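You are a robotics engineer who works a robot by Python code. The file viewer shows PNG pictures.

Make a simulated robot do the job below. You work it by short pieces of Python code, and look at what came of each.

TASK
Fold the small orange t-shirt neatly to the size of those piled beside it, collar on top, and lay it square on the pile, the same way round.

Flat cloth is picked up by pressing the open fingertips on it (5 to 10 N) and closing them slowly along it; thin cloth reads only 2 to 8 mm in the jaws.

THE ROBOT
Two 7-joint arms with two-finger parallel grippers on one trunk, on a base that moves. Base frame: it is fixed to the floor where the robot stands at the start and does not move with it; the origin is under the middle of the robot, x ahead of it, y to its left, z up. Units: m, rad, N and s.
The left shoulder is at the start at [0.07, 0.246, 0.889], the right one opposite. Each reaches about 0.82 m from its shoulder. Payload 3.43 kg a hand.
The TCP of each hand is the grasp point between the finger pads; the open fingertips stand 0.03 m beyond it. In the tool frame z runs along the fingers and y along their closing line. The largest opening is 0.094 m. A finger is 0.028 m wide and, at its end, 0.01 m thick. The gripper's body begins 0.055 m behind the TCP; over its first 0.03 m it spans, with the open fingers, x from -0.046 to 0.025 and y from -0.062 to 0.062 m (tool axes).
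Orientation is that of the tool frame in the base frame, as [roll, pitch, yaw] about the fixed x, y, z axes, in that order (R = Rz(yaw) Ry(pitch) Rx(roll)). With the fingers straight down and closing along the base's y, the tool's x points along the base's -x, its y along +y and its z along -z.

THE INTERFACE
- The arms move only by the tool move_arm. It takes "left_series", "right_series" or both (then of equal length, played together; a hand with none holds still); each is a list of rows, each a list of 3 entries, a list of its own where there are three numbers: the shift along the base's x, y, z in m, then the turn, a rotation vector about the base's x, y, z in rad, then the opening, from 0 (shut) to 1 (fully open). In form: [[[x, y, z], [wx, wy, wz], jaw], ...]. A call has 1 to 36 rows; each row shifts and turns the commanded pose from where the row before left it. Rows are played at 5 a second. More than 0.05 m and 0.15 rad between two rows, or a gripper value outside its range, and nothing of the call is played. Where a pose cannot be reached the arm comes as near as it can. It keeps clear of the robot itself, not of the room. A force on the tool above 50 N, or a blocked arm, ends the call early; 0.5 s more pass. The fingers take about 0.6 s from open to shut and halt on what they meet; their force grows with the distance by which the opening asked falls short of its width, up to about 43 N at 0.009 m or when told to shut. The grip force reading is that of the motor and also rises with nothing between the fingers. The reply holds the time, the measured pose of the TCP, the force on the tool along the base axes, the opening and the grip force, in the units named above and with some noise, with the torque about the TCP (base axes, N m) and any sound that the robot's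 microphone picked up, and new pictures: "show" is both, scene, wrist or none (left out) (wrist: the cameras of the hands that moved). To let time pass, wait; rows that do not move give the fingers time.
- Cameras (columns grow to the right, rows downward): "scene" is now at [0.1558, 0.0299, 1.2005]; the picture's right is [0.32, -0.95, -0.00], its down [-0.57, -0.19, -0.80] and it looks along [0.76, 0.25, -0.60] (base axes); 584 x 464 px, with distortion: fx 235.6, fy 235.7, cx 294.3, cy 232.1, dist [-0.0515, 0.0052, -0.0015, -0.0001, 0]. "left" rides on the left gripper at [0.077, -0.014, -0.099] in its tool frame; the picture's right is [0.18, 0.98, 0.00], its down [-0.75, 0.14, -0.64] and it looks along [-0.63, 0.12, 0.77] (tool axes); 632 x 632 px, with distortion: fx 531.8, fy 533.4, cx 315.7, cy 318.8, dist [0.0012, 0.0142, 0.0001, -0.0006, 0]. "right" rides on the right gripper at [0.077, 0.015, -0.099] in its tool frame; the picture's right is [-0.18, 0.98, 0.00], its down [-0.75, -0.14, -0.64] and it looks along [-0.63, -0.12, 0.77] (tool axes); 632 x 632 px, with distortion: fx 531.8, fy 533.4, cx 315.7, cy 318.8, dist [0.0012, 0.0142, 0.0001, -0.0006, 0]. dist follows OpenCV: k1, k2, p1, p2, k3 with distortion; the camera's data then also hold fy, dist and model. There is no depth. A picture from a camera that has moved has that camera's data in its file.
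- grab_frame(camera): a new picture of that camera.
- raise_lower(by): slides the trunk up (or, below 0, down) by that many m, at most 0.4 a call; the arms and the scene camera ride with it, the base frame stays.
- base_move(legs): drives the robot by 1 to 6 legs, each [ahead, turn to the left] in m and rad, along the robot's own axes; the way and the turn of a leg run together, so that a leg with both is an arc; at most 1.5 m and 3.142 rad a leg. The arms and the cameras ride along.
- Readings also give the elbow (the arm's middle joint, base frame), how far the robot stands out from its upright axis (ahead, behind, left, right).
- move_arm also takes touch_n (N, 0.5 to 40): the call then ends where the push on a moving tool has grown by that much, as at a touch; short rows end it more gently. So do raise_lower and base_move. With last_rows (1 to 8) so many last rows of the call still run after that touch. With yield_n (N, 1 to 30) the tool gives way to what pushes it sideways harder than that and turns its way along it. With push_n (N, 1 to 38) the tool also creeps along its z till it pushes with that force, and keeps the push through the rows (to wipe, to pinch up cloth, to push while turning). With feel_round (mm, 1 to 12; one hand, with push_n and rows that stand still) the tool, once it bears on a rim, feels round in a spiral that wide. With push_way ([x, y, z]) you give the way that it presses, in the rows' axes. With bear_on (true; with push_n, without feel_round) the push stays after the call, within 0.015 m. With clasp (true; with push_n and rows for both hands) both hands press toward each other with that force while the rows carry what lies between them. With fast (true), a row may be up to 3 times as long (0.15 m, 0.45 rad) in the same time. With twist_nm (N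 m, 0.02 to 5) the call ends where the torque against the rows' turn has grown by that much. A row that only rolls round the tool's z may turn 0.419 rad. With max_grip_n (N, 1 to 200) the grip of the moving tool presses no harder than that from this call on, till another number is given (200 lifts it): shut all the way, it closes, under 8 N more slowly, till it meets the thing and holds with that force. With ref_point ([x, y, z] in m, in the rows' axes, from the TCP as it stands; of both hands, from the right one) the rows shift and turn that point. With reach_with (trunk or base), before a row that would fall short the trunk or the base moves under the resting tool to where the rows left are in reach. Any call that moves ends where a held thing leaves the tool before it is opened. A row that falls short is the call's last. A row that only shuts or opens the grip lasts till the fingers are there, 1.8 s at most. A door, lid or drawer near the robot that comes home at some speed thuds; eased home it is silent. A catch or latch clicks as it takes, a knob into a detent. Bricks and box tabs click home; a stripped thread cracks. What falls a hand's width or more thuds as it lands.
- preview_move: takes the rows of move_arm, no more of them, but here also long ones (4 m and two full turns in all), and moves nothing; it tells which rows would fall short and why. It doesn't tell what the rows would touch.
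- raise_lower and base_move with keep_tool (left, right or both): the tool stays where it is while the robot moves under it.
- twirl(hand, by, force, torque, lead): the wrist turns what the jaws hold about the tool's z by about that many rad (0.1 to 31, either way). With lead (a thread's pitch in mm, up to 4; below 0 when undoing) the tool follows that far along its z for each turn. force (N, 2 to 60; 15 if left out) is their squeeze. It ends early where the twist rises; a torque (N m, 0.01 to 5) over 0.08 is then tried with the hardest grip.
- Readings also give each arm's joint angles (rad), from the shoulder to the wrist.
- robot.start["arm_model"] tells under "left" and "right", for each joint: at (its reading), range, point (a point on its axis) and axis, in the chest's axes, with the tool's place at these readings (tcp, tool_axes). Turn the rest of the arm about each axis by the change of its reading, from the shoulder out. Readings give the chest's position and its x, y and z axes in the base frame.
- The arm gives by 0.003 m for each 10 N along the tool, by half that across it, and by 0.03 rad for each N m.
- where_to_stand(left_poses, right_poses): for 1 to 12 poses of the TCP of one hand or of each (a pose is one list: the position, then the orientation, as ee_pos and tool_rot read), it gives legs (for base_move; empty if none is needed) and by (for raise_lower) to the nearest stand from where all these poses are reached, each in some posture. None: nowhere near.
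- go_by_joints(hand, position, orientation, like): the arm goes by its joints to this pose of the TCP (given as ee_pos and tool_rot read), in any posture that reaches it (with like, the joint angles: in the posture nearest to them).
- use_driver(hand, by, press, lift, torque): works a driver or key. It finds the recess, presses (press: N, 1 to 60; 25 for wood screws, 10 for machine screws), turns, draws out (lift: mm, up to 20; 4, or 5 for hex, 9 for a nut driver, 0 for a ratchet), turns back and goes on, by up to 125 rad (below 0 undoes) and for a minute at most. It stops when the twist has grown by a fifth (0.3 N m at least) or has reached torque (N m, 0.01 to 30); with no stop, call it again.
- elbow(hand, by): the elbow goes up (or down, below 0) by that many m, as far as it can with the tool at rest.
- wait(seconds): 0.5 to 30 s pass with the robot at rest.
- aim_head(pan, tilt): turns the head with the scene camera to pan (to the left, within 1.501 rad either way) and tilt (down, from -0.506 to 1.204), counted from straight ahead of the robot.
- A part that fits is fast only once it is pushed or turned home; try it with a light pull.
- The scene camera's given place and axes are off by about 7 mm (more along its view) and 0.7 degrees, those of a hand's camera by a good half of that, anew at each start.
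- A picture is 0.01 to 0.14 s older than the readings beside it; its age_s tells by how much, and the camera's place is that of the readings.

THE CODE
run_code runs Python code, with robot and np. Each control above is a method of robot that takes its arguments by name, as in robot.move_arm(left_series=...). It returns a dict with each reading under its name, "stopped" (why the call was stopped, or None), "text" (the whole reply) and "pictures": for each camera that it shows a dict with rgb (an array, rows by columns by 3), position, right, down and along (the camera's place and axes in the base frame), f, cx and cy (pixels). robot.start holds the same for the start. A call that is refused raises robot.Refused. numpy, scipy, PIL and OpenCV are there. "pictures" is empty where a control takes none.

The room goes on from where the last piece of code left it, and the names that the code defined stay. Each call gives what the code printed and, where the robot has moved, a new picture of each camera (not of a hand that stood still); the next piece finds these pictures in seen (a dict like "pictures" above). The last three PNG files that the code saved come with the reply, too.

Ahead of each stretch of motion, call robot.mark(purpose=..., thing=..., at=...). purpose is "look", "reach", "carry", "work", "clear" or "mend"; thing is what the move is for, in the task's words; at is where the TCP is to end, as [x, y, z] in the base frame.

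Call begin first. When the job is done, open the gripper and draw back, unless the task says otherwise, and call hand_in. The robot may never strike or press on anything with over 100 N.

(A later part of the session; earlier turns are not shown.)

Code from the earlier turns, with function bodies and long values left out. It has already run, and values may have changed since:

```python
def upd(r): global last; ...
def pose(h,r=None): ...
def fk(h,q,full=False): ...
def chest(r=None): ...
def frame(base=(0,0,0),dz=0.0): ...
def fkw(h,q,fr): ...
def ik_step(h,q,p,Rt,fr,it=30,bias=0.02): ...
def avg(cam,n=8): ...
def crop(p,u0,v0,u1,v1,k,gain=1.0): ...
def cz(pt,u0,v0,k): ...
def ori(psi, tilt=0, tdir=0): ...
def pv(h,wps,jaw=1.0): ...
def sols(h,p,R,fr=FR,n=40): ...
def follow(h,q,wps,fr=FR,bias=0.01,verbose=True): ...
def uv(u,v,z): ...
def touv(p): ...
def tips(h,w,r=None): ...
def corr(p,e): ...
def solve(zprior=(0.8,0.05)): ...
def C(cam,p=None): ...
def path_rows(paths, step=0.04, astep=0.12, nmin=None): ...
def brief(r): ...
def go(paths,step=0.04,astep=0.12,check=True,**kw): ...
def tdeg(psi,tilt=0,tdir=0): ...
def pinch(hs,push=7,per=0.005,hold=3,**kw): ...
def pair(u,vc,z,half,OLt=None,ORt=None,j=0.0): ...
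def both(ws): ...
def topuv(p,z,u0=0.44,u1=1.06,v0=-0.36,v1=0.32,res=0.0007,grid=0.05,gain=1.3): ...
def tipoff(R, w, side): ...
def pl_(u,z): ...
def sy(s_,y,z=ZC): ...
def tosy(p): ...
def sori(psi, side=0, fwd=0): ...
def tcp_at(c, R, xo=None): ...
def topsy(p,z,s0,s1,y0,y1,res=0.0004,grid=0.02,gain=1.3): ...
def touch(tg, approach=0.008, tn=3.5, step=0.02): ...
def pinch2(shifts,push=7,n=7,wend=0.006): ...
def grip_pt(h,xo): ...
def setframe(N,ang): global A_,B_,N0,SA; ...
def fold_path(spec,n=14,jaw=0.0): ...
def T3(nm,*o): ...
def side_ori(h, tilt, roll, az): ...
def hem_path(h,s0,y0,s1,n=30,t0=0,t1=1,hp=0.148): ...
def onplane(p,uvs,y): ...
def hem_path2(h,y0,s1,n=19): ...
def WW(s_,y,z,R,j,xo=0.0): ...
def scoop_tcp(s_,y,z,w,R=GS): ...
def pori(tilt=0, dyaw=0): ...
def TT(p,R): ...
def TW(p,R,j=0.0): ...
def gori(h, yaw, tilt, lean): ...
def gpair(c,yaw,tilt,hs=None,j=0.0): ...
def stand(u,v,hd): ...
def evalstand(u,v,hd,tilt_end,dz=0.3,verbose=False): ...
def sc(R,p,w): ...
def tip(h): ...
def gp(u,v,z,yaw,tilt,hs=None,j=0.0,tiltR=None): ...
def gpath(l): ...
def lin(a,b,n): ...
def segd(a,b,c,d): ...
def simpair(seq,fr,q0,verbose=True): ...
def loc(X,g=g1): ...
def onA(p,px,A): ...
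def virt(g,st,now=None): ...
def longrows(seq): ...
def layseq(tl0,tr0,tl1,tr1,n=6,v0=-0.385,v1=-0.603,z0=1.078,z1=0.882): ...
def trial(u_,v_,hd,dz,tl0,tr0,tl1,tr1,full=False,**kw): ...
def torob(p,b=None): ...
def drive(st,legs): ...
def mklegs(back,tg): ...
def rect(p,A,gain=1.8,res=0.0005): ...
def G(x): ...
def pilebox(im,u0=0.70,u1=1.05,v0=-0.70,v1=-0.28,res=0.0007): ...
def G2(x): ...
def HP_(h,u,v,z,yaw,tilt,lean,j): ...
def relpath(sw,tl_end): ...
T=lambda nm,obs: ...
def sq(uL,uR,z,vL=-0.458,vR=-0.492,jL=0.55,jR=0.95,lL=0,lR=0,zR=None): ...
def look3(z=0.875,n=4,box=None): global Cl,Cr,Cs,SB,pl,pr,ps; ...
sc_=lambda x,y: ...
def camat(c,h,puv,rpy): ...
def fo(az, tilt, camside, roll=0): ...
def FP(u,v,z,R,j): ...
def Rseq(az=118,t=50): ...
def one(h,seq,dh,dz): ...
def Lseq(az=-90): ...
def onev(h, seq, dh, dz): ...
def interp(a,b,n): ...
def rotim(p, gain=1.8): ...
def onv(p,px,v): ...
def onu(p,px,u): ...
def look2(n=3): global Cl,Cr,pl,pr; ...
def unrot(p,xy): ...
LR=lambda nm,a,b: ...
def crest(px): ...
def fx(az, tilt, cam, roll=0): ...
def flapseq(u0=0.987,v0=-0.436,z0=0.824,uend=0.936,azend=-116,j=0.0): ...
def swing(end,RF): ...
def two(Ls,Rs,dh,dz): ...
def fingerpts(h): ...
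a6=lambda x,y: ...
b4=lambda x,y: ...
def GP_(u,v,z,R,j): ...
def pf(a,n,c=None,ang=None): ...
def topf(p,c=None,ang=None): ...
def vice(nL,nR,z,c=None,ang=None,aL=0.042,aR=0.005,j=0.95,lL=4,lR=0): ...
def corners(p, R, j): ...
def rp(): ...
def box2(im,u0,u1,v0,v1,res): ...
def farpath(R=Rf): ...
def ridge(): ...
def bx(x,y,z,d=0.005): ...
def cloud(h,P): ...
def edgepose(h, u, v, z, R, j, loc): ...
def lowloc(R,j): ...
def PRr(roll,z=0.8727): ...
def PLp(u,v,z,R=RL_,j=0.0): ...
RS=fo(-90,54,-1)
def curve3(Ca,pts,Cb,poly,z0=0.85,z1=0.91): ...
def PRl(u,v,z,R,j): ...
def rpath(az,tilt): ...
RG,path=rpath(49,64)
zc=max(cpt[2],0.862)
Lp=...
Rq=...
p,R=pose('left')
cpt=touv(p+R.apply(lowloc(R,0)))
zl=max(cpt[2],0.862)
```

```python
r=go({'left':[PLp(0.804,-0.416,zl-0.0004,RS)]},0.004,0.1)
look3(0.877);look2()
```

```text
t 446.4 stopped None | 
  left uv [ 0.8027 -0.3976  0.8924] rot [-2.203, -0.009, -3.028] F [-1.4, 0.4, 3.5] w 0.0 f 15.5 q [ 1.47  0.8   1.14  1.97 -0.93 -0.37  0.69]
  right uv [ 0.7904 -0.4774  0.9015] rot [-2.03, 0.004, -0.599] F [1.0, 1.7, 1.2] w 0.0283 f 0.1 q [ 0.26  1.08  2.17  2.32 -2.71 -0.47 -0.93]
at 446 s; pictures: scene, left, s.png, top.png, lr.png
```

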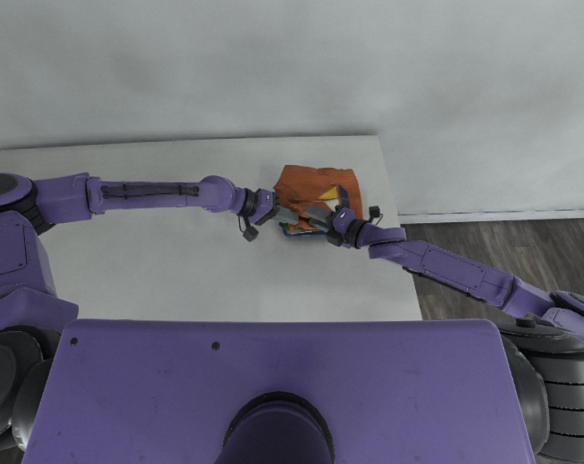

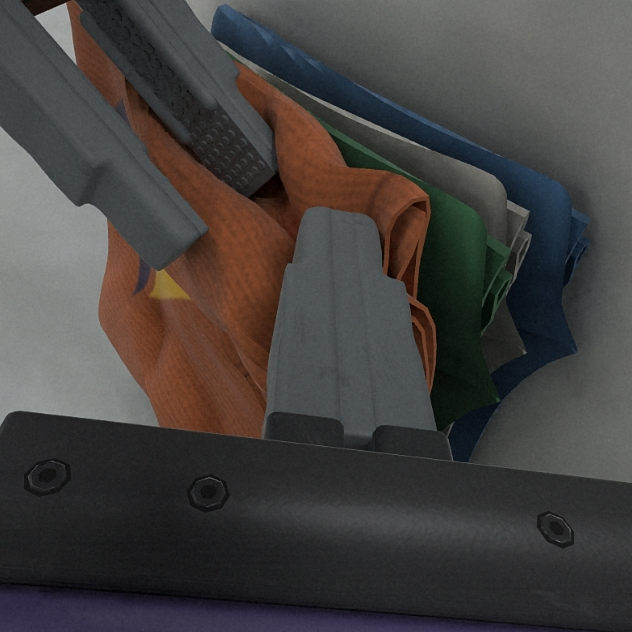

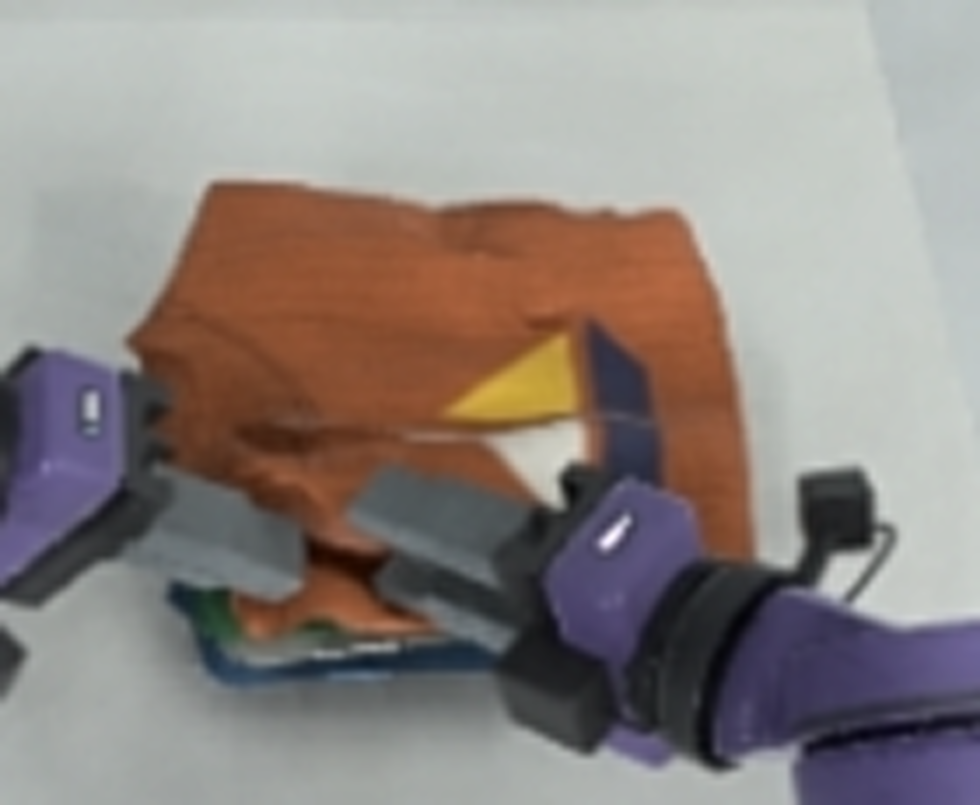

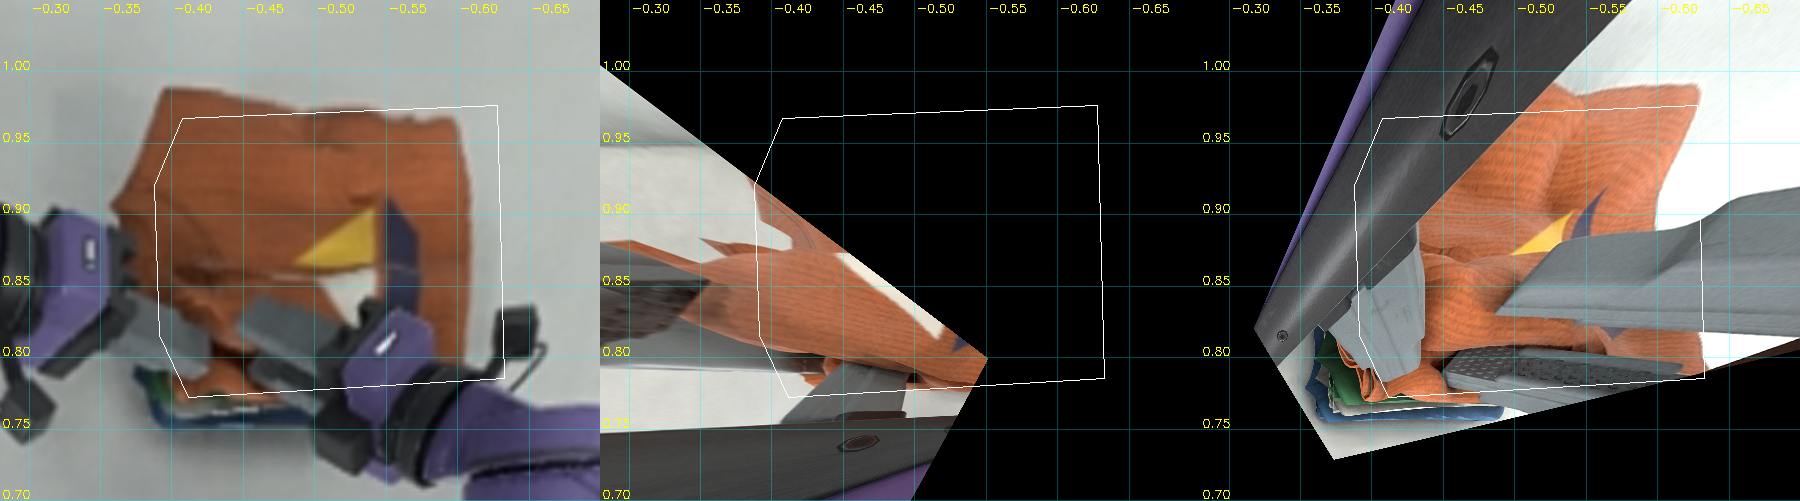

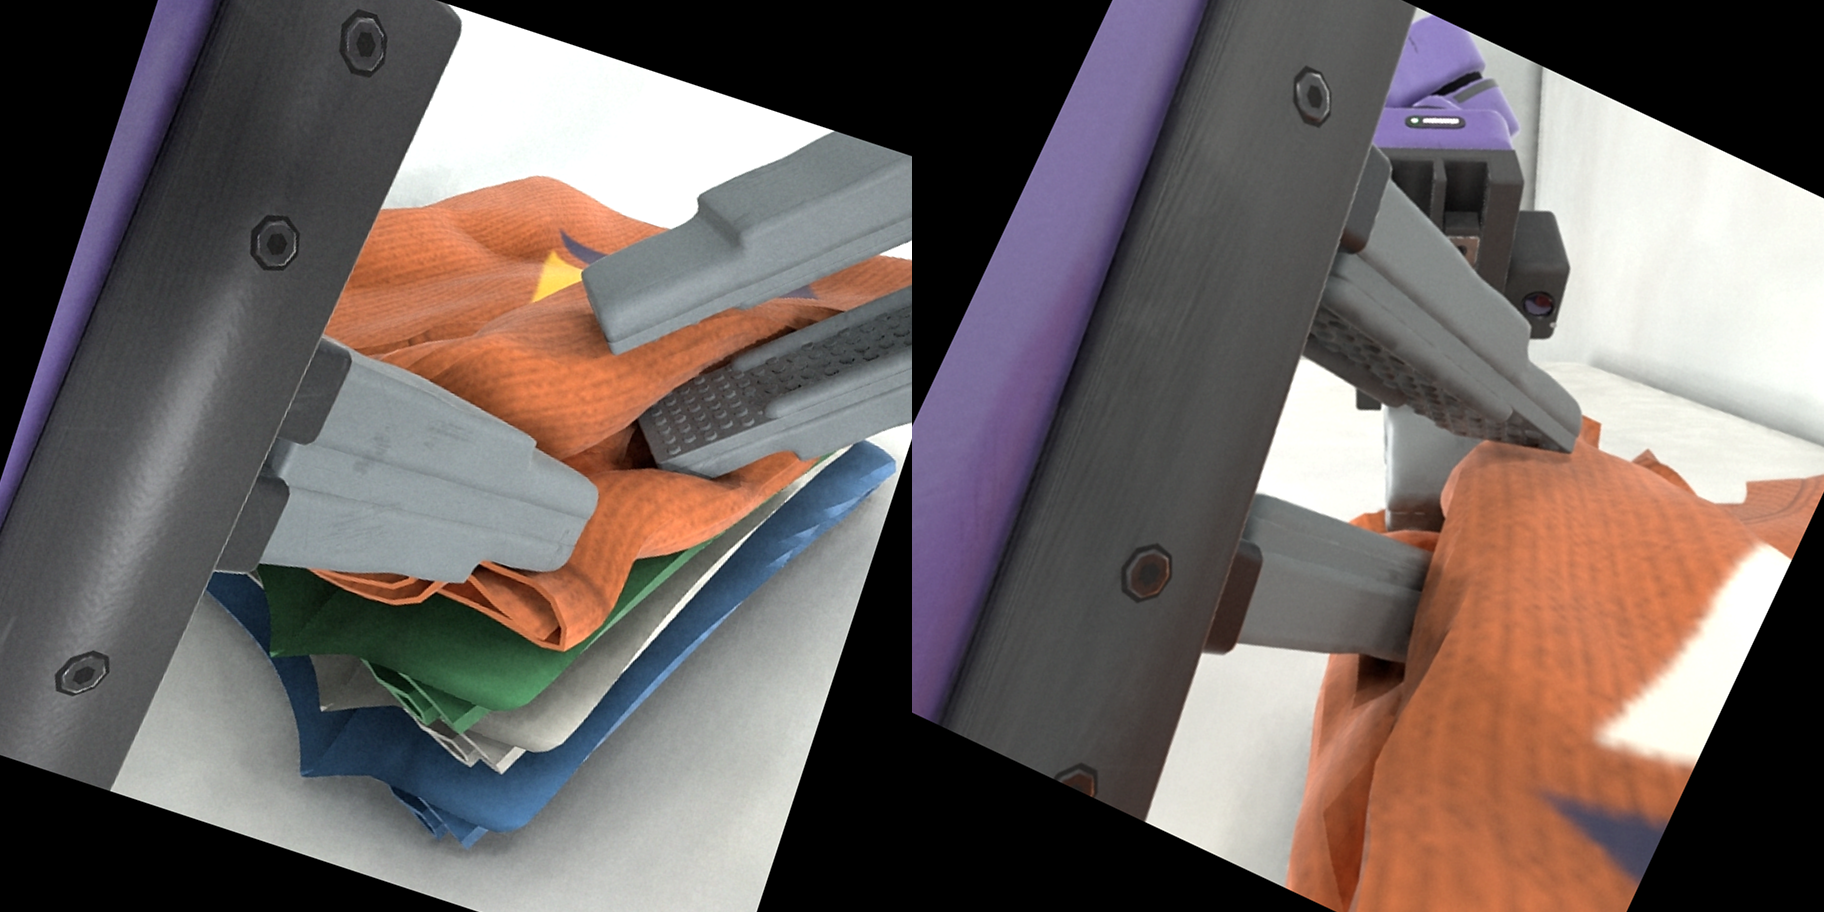

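```python
robot.mark(purpose='clear',thing='orange t-shirt',at=list(PLp(0.785,-0.35,0.925,RS)[0]))
r=go({'left':[PLp(0.8035,-0.416,0.870,RS),PLp(0.802,-0.414,0.877,RS),PLp(0.797,-0.408,0.887,RS),PLp(0.788,-0.395,0.90,RS),PLp(0.78,-0.375,0.915,RS),PLp(0.785,-0.35,0.925,RS)]},0.03,0.1)
look3(0.877);look2()
```

```text
t 448.2 stopped None | 
  left uv [ 0.7861 -0.3313  0.9499] rot [-2.202, 0.002, -3.026] F [1.5, 0.1, 0.4] w 0.0 f 15.1 q [ 1.63  1.1   1.11  2.18 -0.83 -0.54  0.67]
  right uv [ 0.7907 -0.4776  0.9014] rot [-2.032, 0.003, -0.597] F [0.6, 1.9, 1.8] w 0.0283 f 0.0 q [ 0.26  1.09  2.17  2.32 -2.71 -0.47 -0.93]
at 448 s; pictures: scene, left, s.png, top.png, lr.png
```

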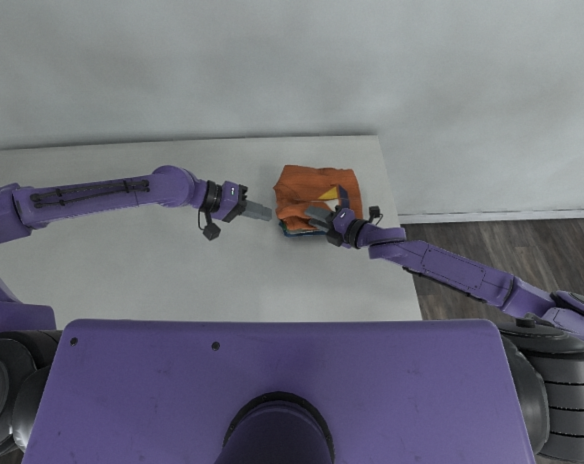

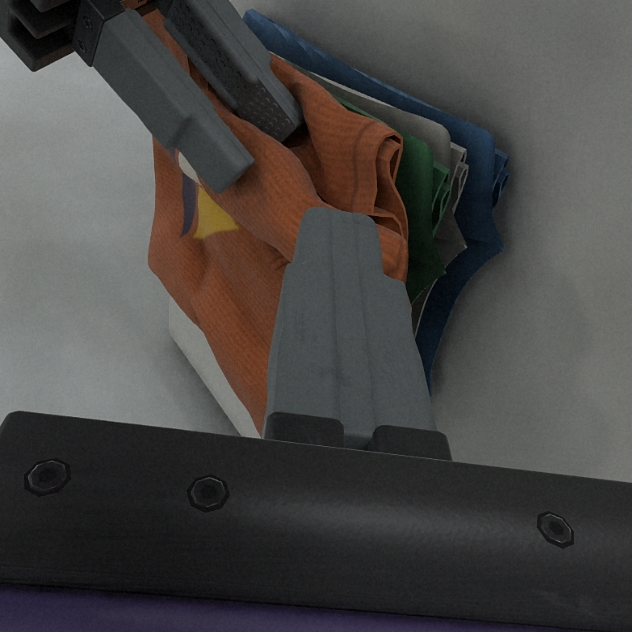

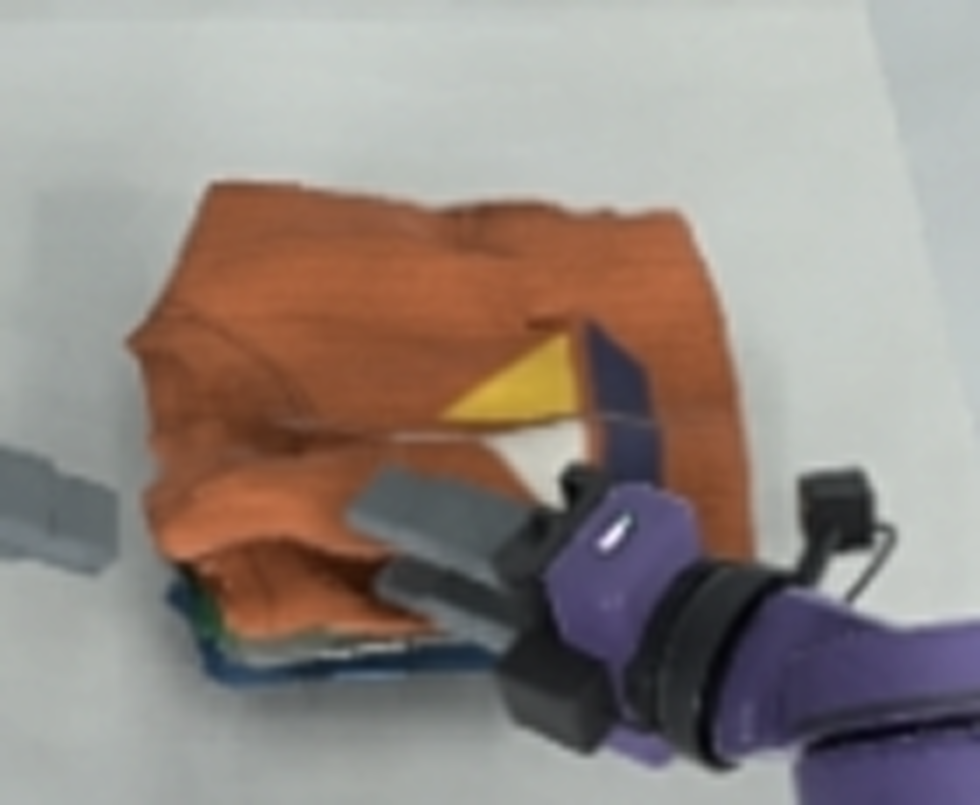

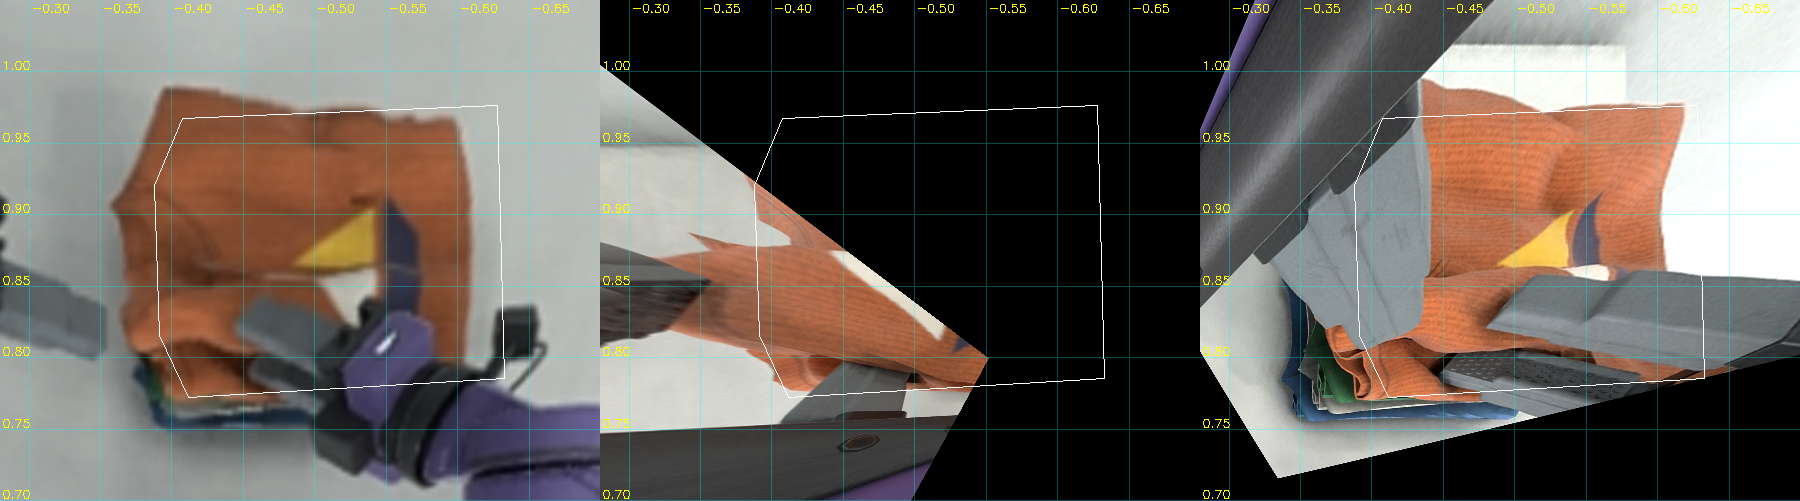

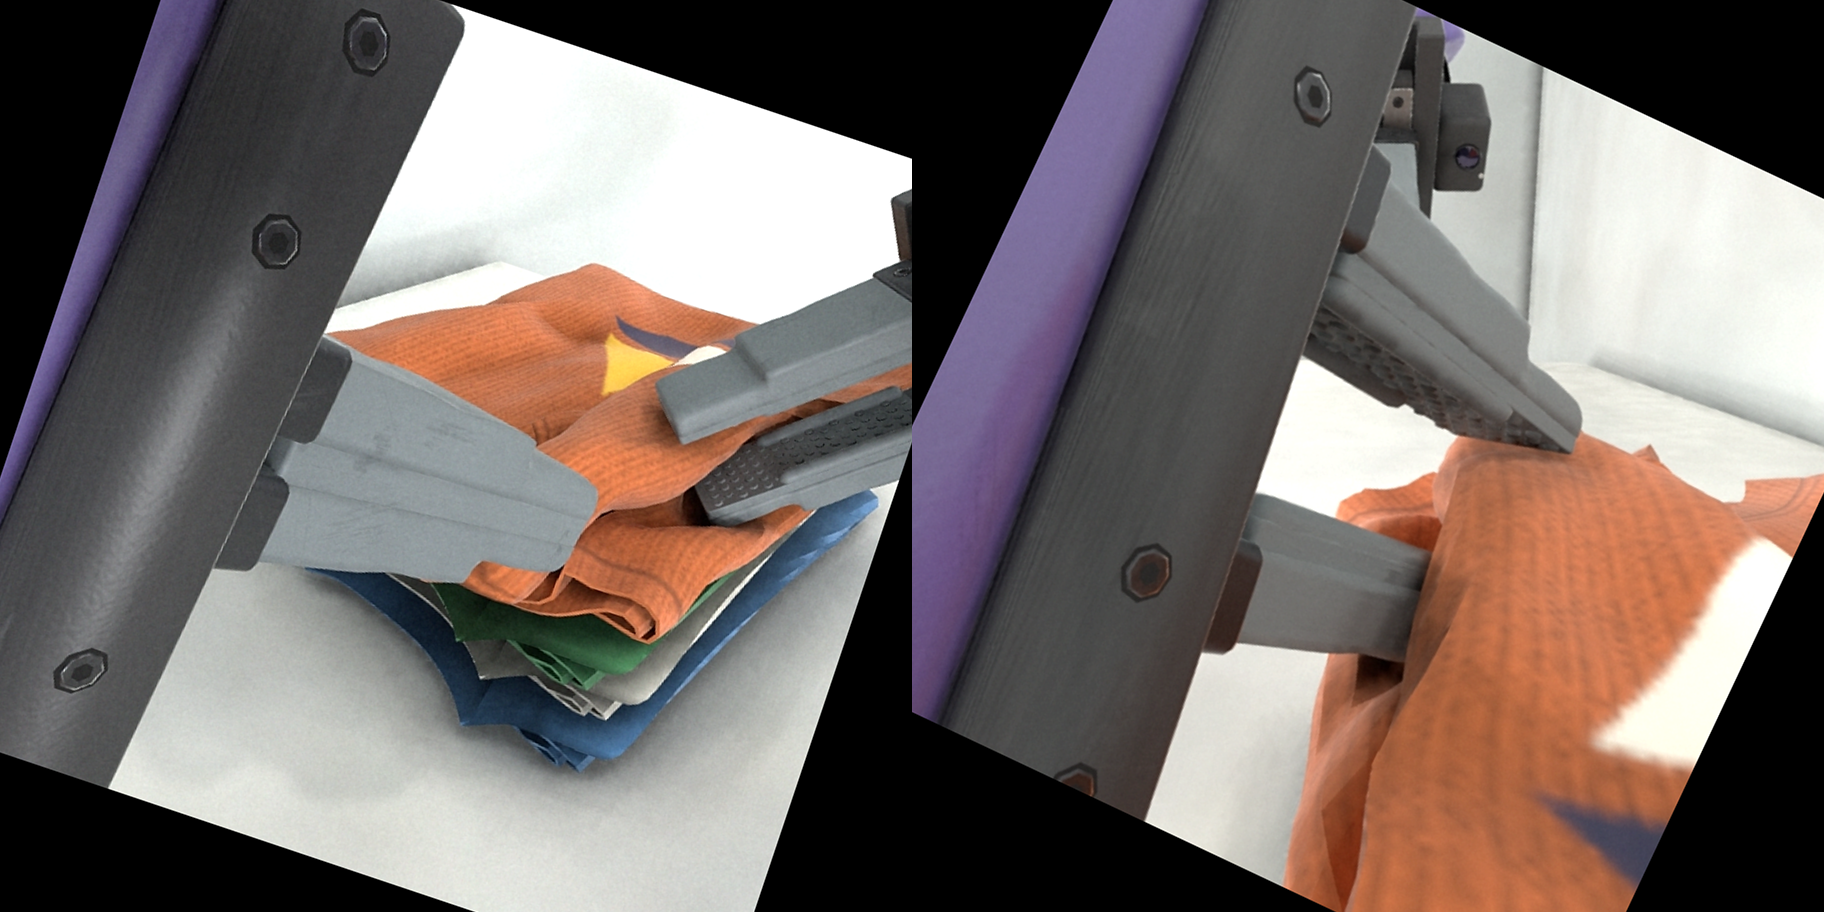

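```python
p,R=pose('right');t0=touv(tip('right'));print(t0)
robot.mark(purpose='work',thing='front near edge of the orange t-shirt',at=list(FP(0.785,t0[1],0.89,RG,0)[0]))
r=go({'right':[FP(t0[0]+0.001,t0[1],t0[2]+0.001,RG,0.24),FP(t0[0]+0.003,t0[1]+0.001,t0[2]+0.003,RG,0.17),FP(t0[0]+0.004,t0[1]+0.002,t0[2]+0.004,RG,0.09),FP(t0[0]+0.004,t0[1]+0.002,t0[2]+0.004,RG,0.0),FP(t0[0]+0.004,t0[1]+0.002,t0[2]+0.004,RG,0.0)]},0.03,0.1)
look3(0.877);look2()
```

```text
[ 0.8082 -0.4573  0.888 ]
t 449.7 stopped None | 
  left uv [ 0.786  -0.3314  0.9497] rot [-2.203, 0.002, -3.025] F [1.1, -0.2, 0.1] w 0.0 f 15.5 q [ 1.63  1.1   1.1   2.18 -0.83 -0.53  0.67]
  right uv [ 0.7954 -0.4754  0.9046] rot [-2.032, 0.003, -0.599] F [-0.6, -0.1, -0.9] w 0.0067 f 19.2 q [ 0.29  1.08  2.17  2.31 -2.69 -0.48 -0.93]
at 450 s; pictures: scene, right, s.png, top.png, lr.png
```

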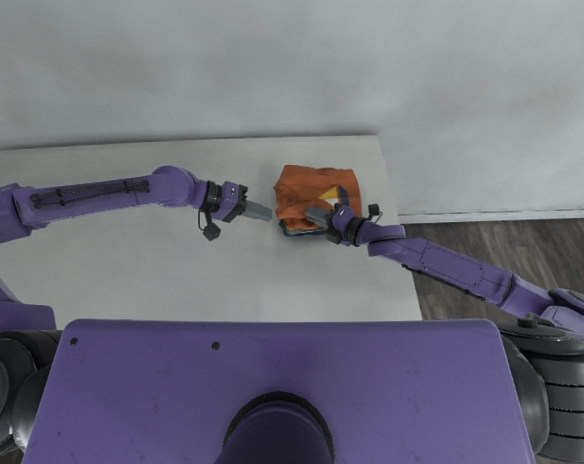

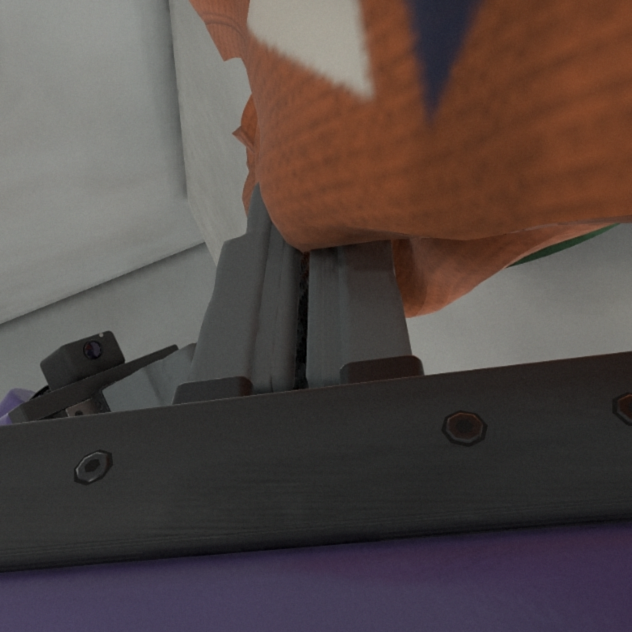

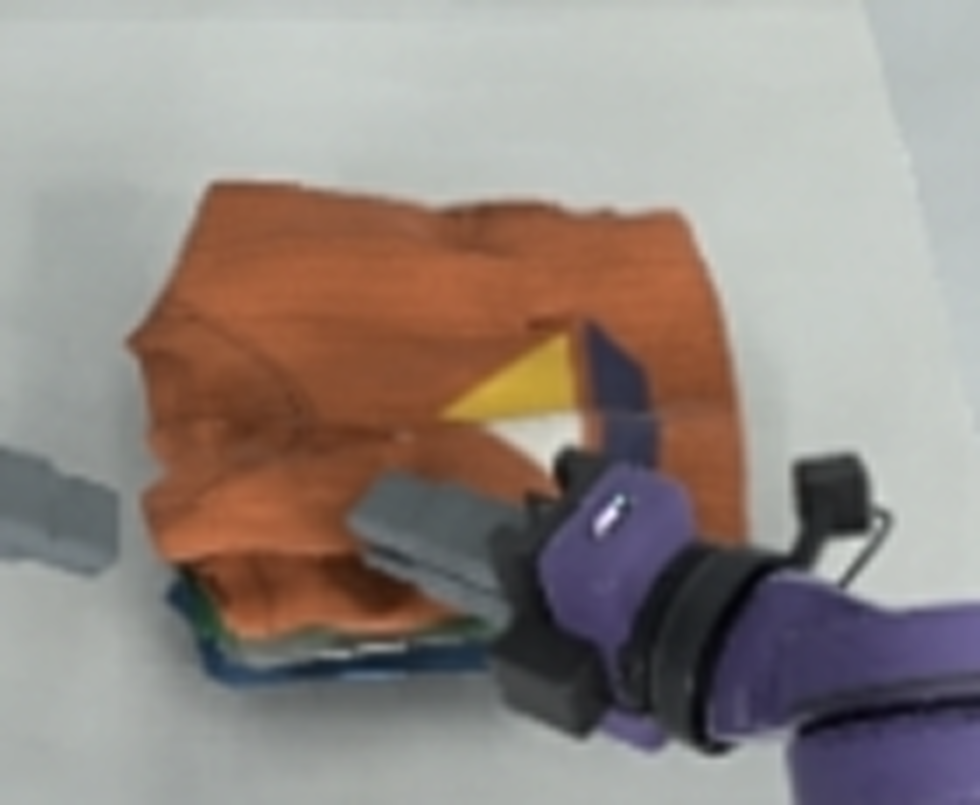

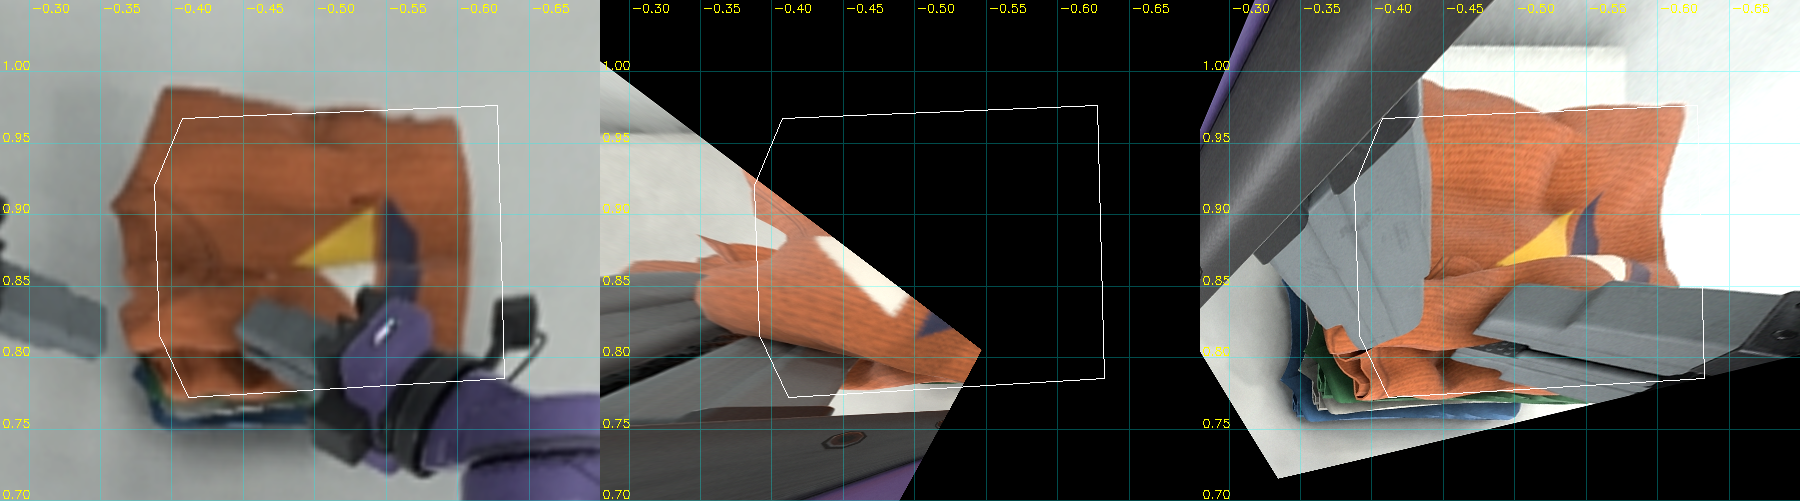

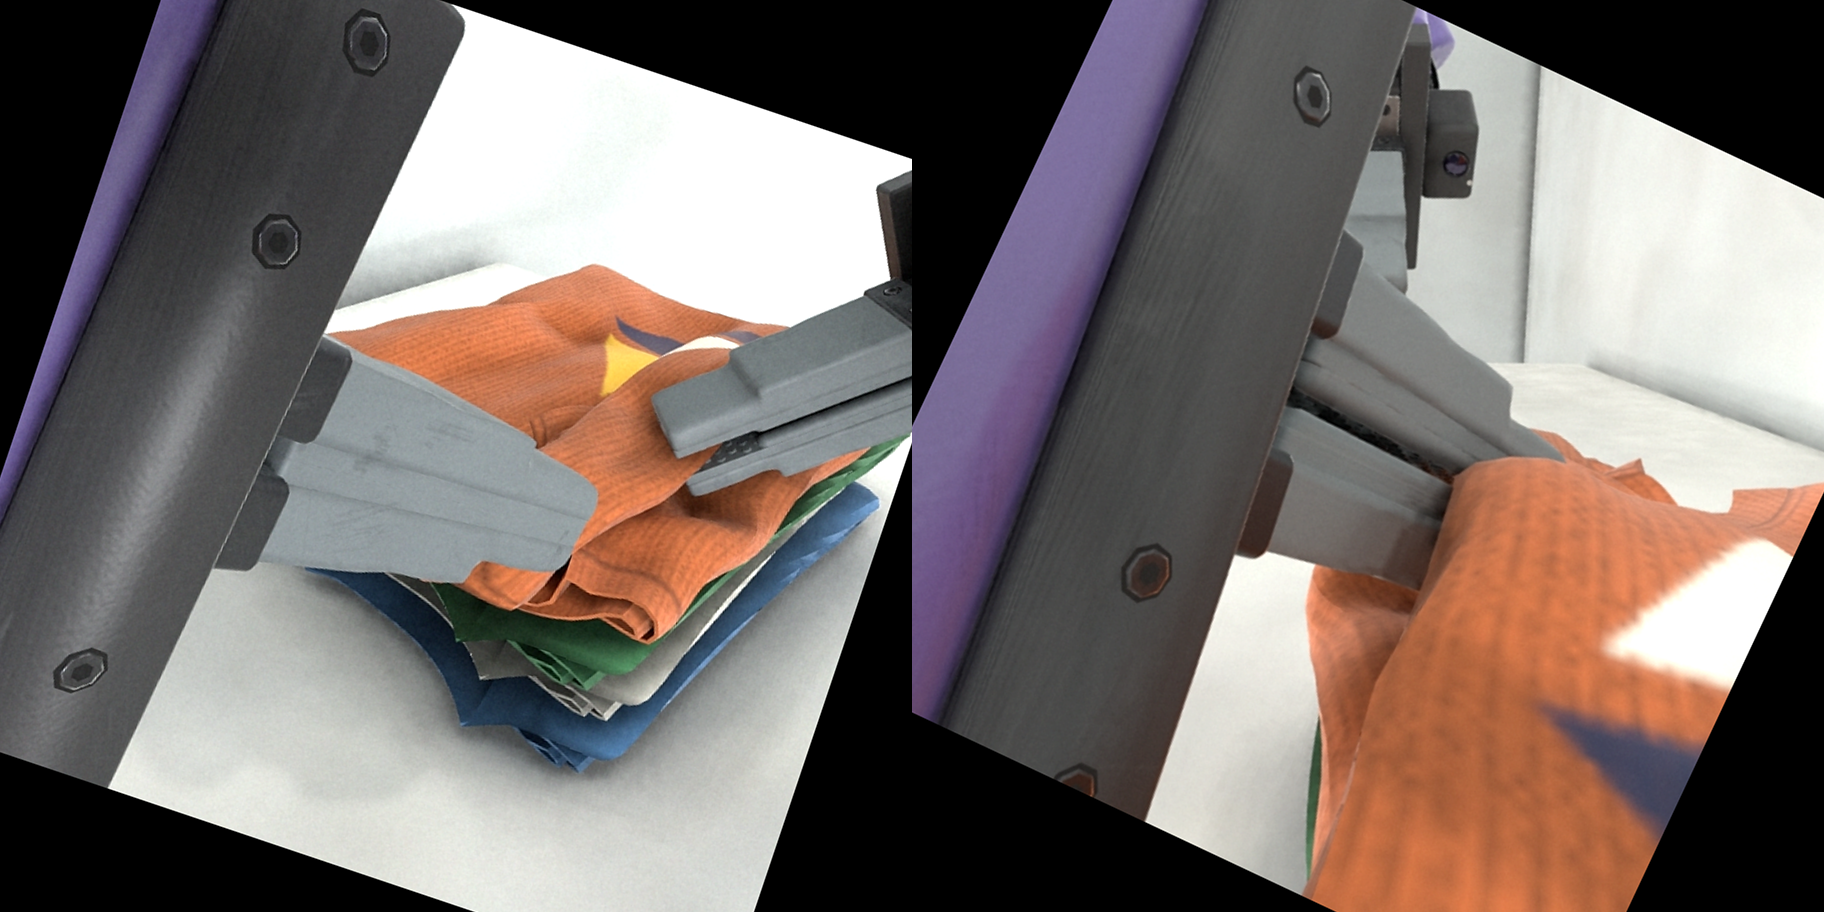

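```python
t0=touv(tip('right'));print(t0)
r=go({'right':[FP(t0[0]-0.001,t0[1],0.901,RG,0),FP(t0[0]-0.006,t0[1],0.908,RG,0),FP(t0[0]-0.013,t0[1],0.906,RG,0),FP(t0[0]-0.019,t0[1],0.900,RG,0),FP(t0[0]-0.023,t0[1],0.893,RG,0)]},0.012,0.1)
look3(0.877);look2()
```

```text
[ 0.813  -0.4551  0.8912]
t 451.2 stopped None | 
  left uv [ 0.786  -0.3314  0.9497] rot [-2.203, 0.002, -3.025] F [1.3, -0.1, 0.5] w 0.0 f 15.0 q [ 1.63  1.1   1.1   2.18 -0.83 -0.53  0.67]
  right uv [ 0.7716 -0.4757  0.9063] rot [-2.019, 0.002, -0.599] F [1.0, 0.8, -0.3] w 0.0066 f 18.5 q [ 0.18  1.11  2.21  2.38 -2.81 -0.48 -0.86]
at 451 s; pictures: scene, right, s.png, top.png, lr.png
```

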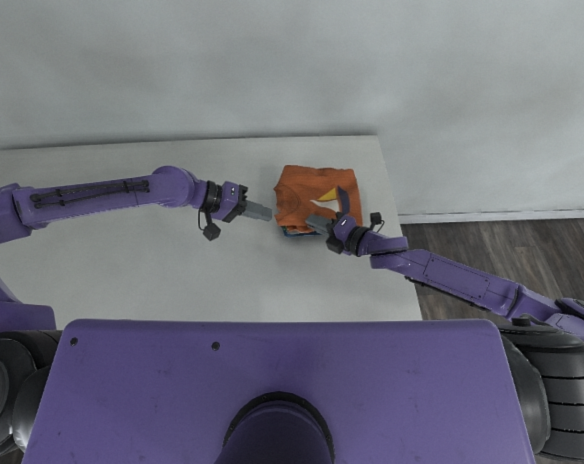

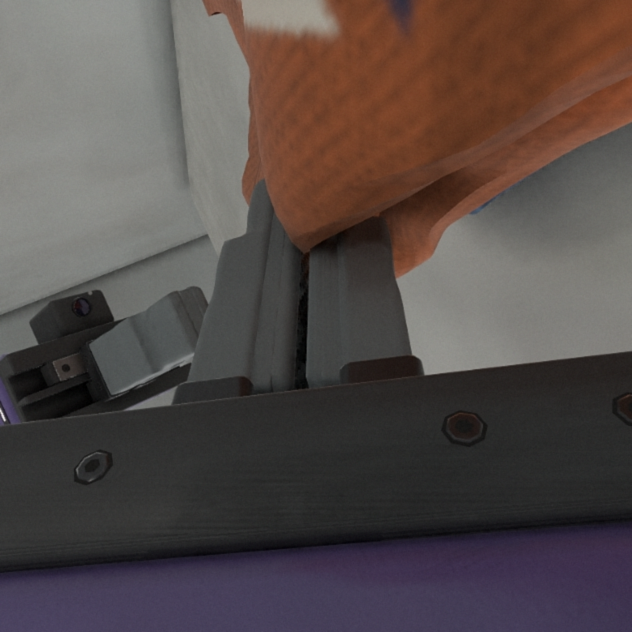

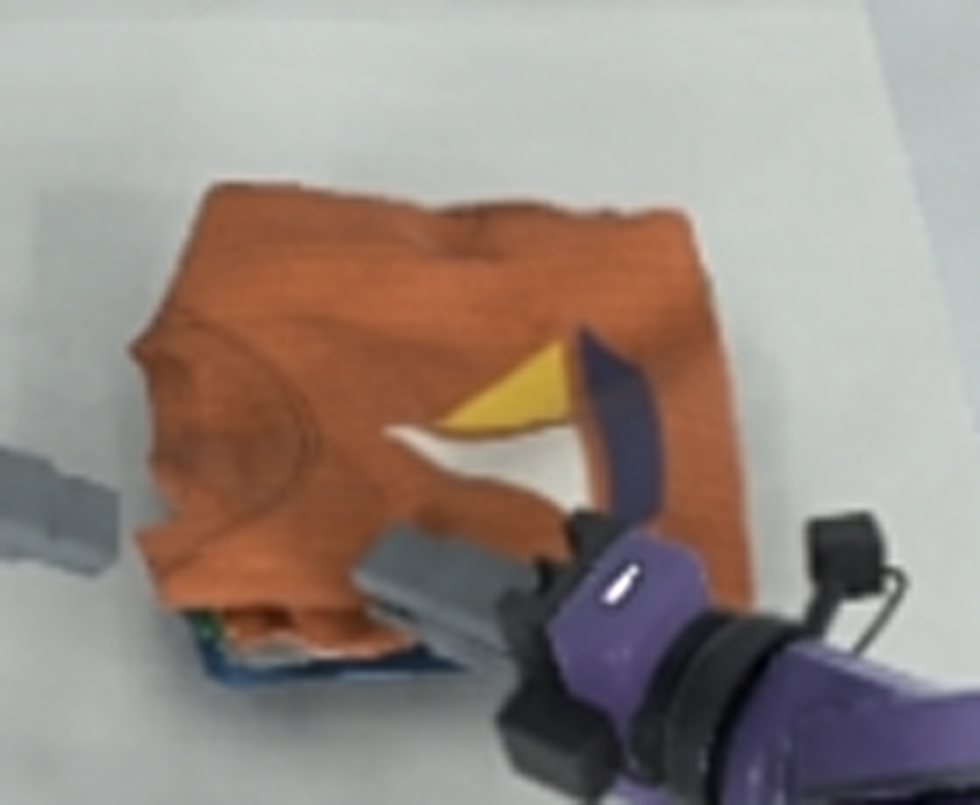

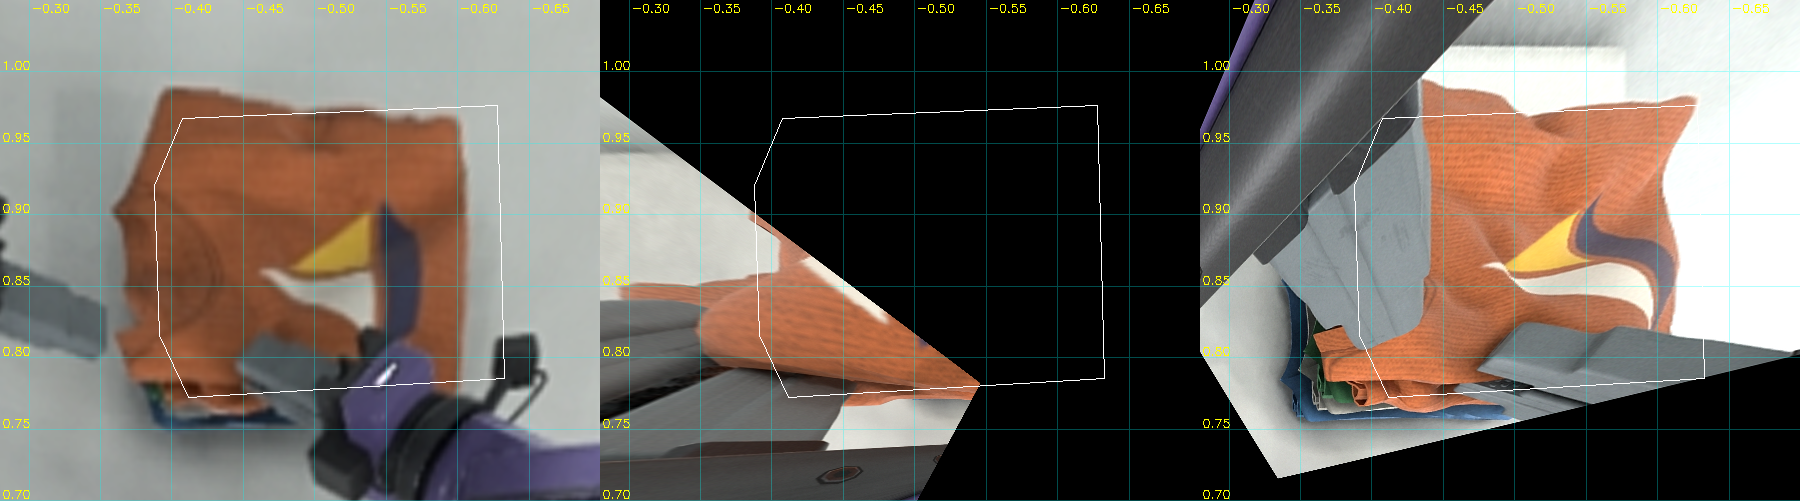

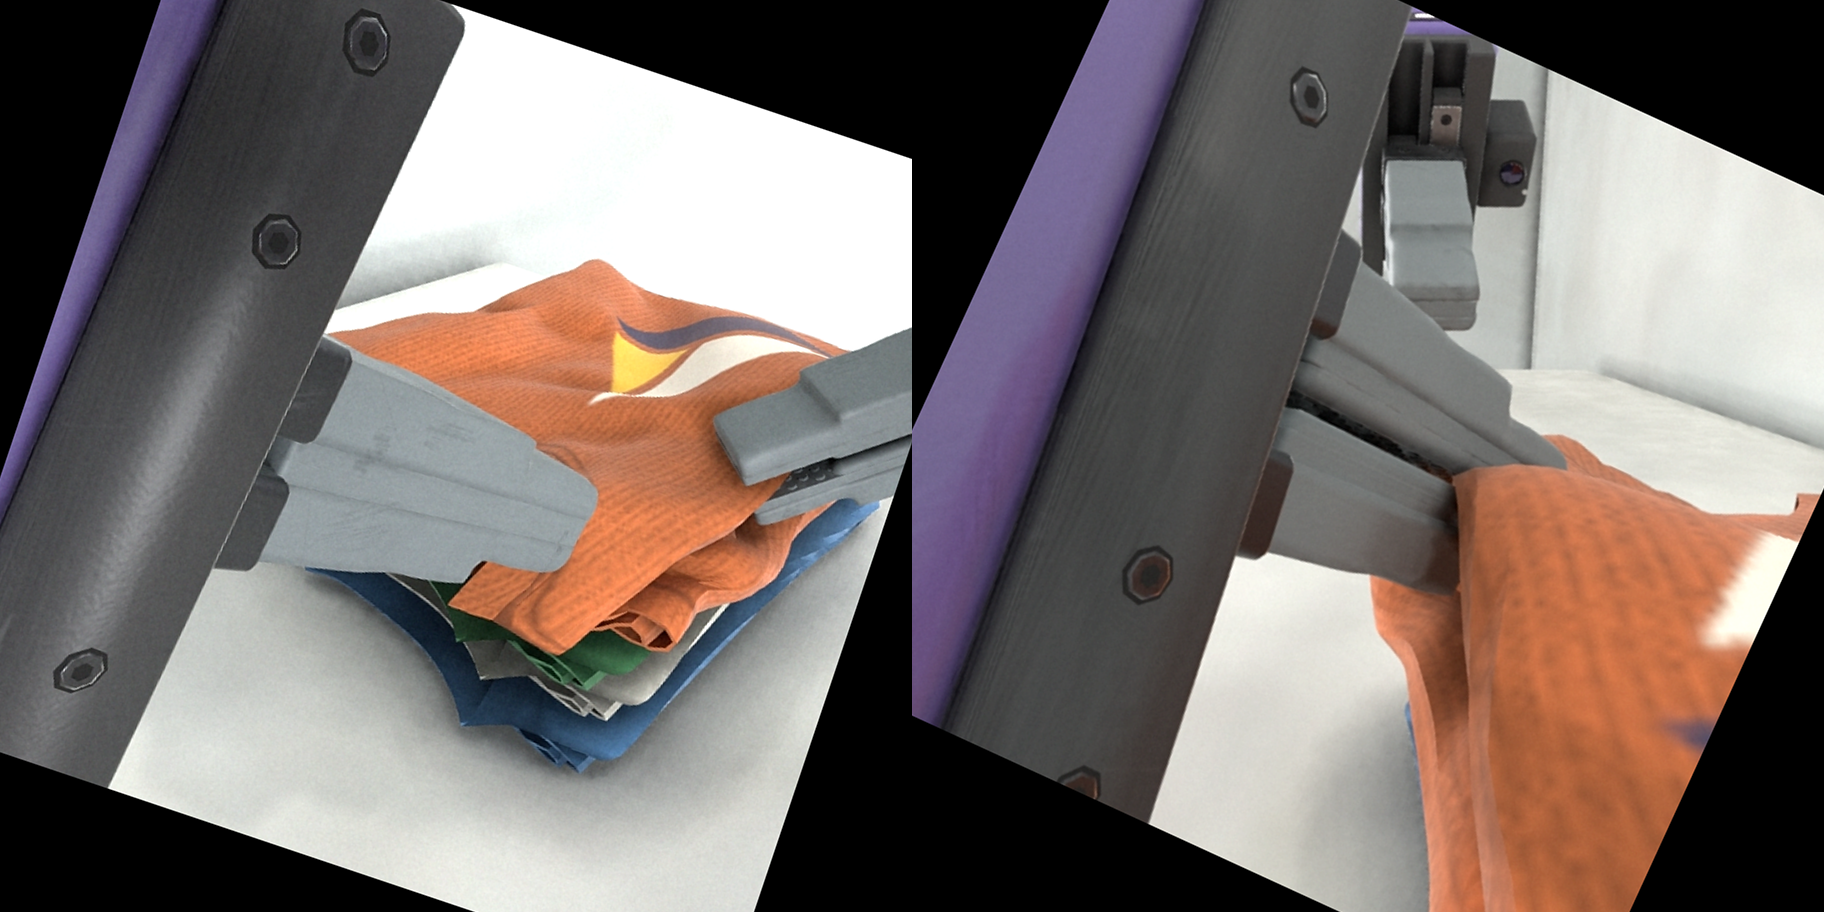

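```python
t0=touv(tip('right'));print(t0)
RE=FP(0.81,-0.66,0.965,fo(80,42,-1),0.8)
robot.mark(purpose='clear',thing='orange t-shirt',at=list(RE[0]))
path=[FP(t0[0]+0.001,t0[1],t0[2]+0.002,RG,0.14),FP(t0[0]+0.002,t0[1]+0.001,t0[2]+0.005,RG,0.2),FP(t0[0]+0.002,t0[1]+0.001,t0[2]+0.006,RG,0.22),FP(t0[0]-0.008,t0[1],t0[2]+0.007,RG,0.22),FP(t0[0]-0.019,t0[1]-0.002,t0[2]+0.008,RG,0.22),FP(t0[0]-0.028,t0[1]-0.006,t0[2]+0.014,fo(52,63,-1),0.24),FP(0.762,-0.49,0.932,fo(57,59,-1),0.3),FP(0.785,-0.57,0.953,fo(68,50,-1),0.55),RE]
r=go({'right':path},0.04,0.12)
look3(0.877);look2()
```

```text
[ 0.7893 -0.4553  0.8933]
t 454.5 stopped None | 
  left uv [ 0.786  -0.3313  0.9497] rot [-2.203, 0.003, -3.025] F [1.0, -0.2, 0.2] w 0.0 f 15.8 q [ 1.63  1.1   1.1   2.18 -0.83 -0.53  0.67]
  right uv [ 0.8068 -0.6799  0.9876] rot [-2.409, -0.005, -0.058] F [0.9, 2.0, -0.6] w 0.0757 f 0.0 q [ 0.9   1.55  2.08  2.04 -0.66 -1.23 -2.4 ]
at 455 s; pictures: scene, right, s.png, top.png, lr.png
```

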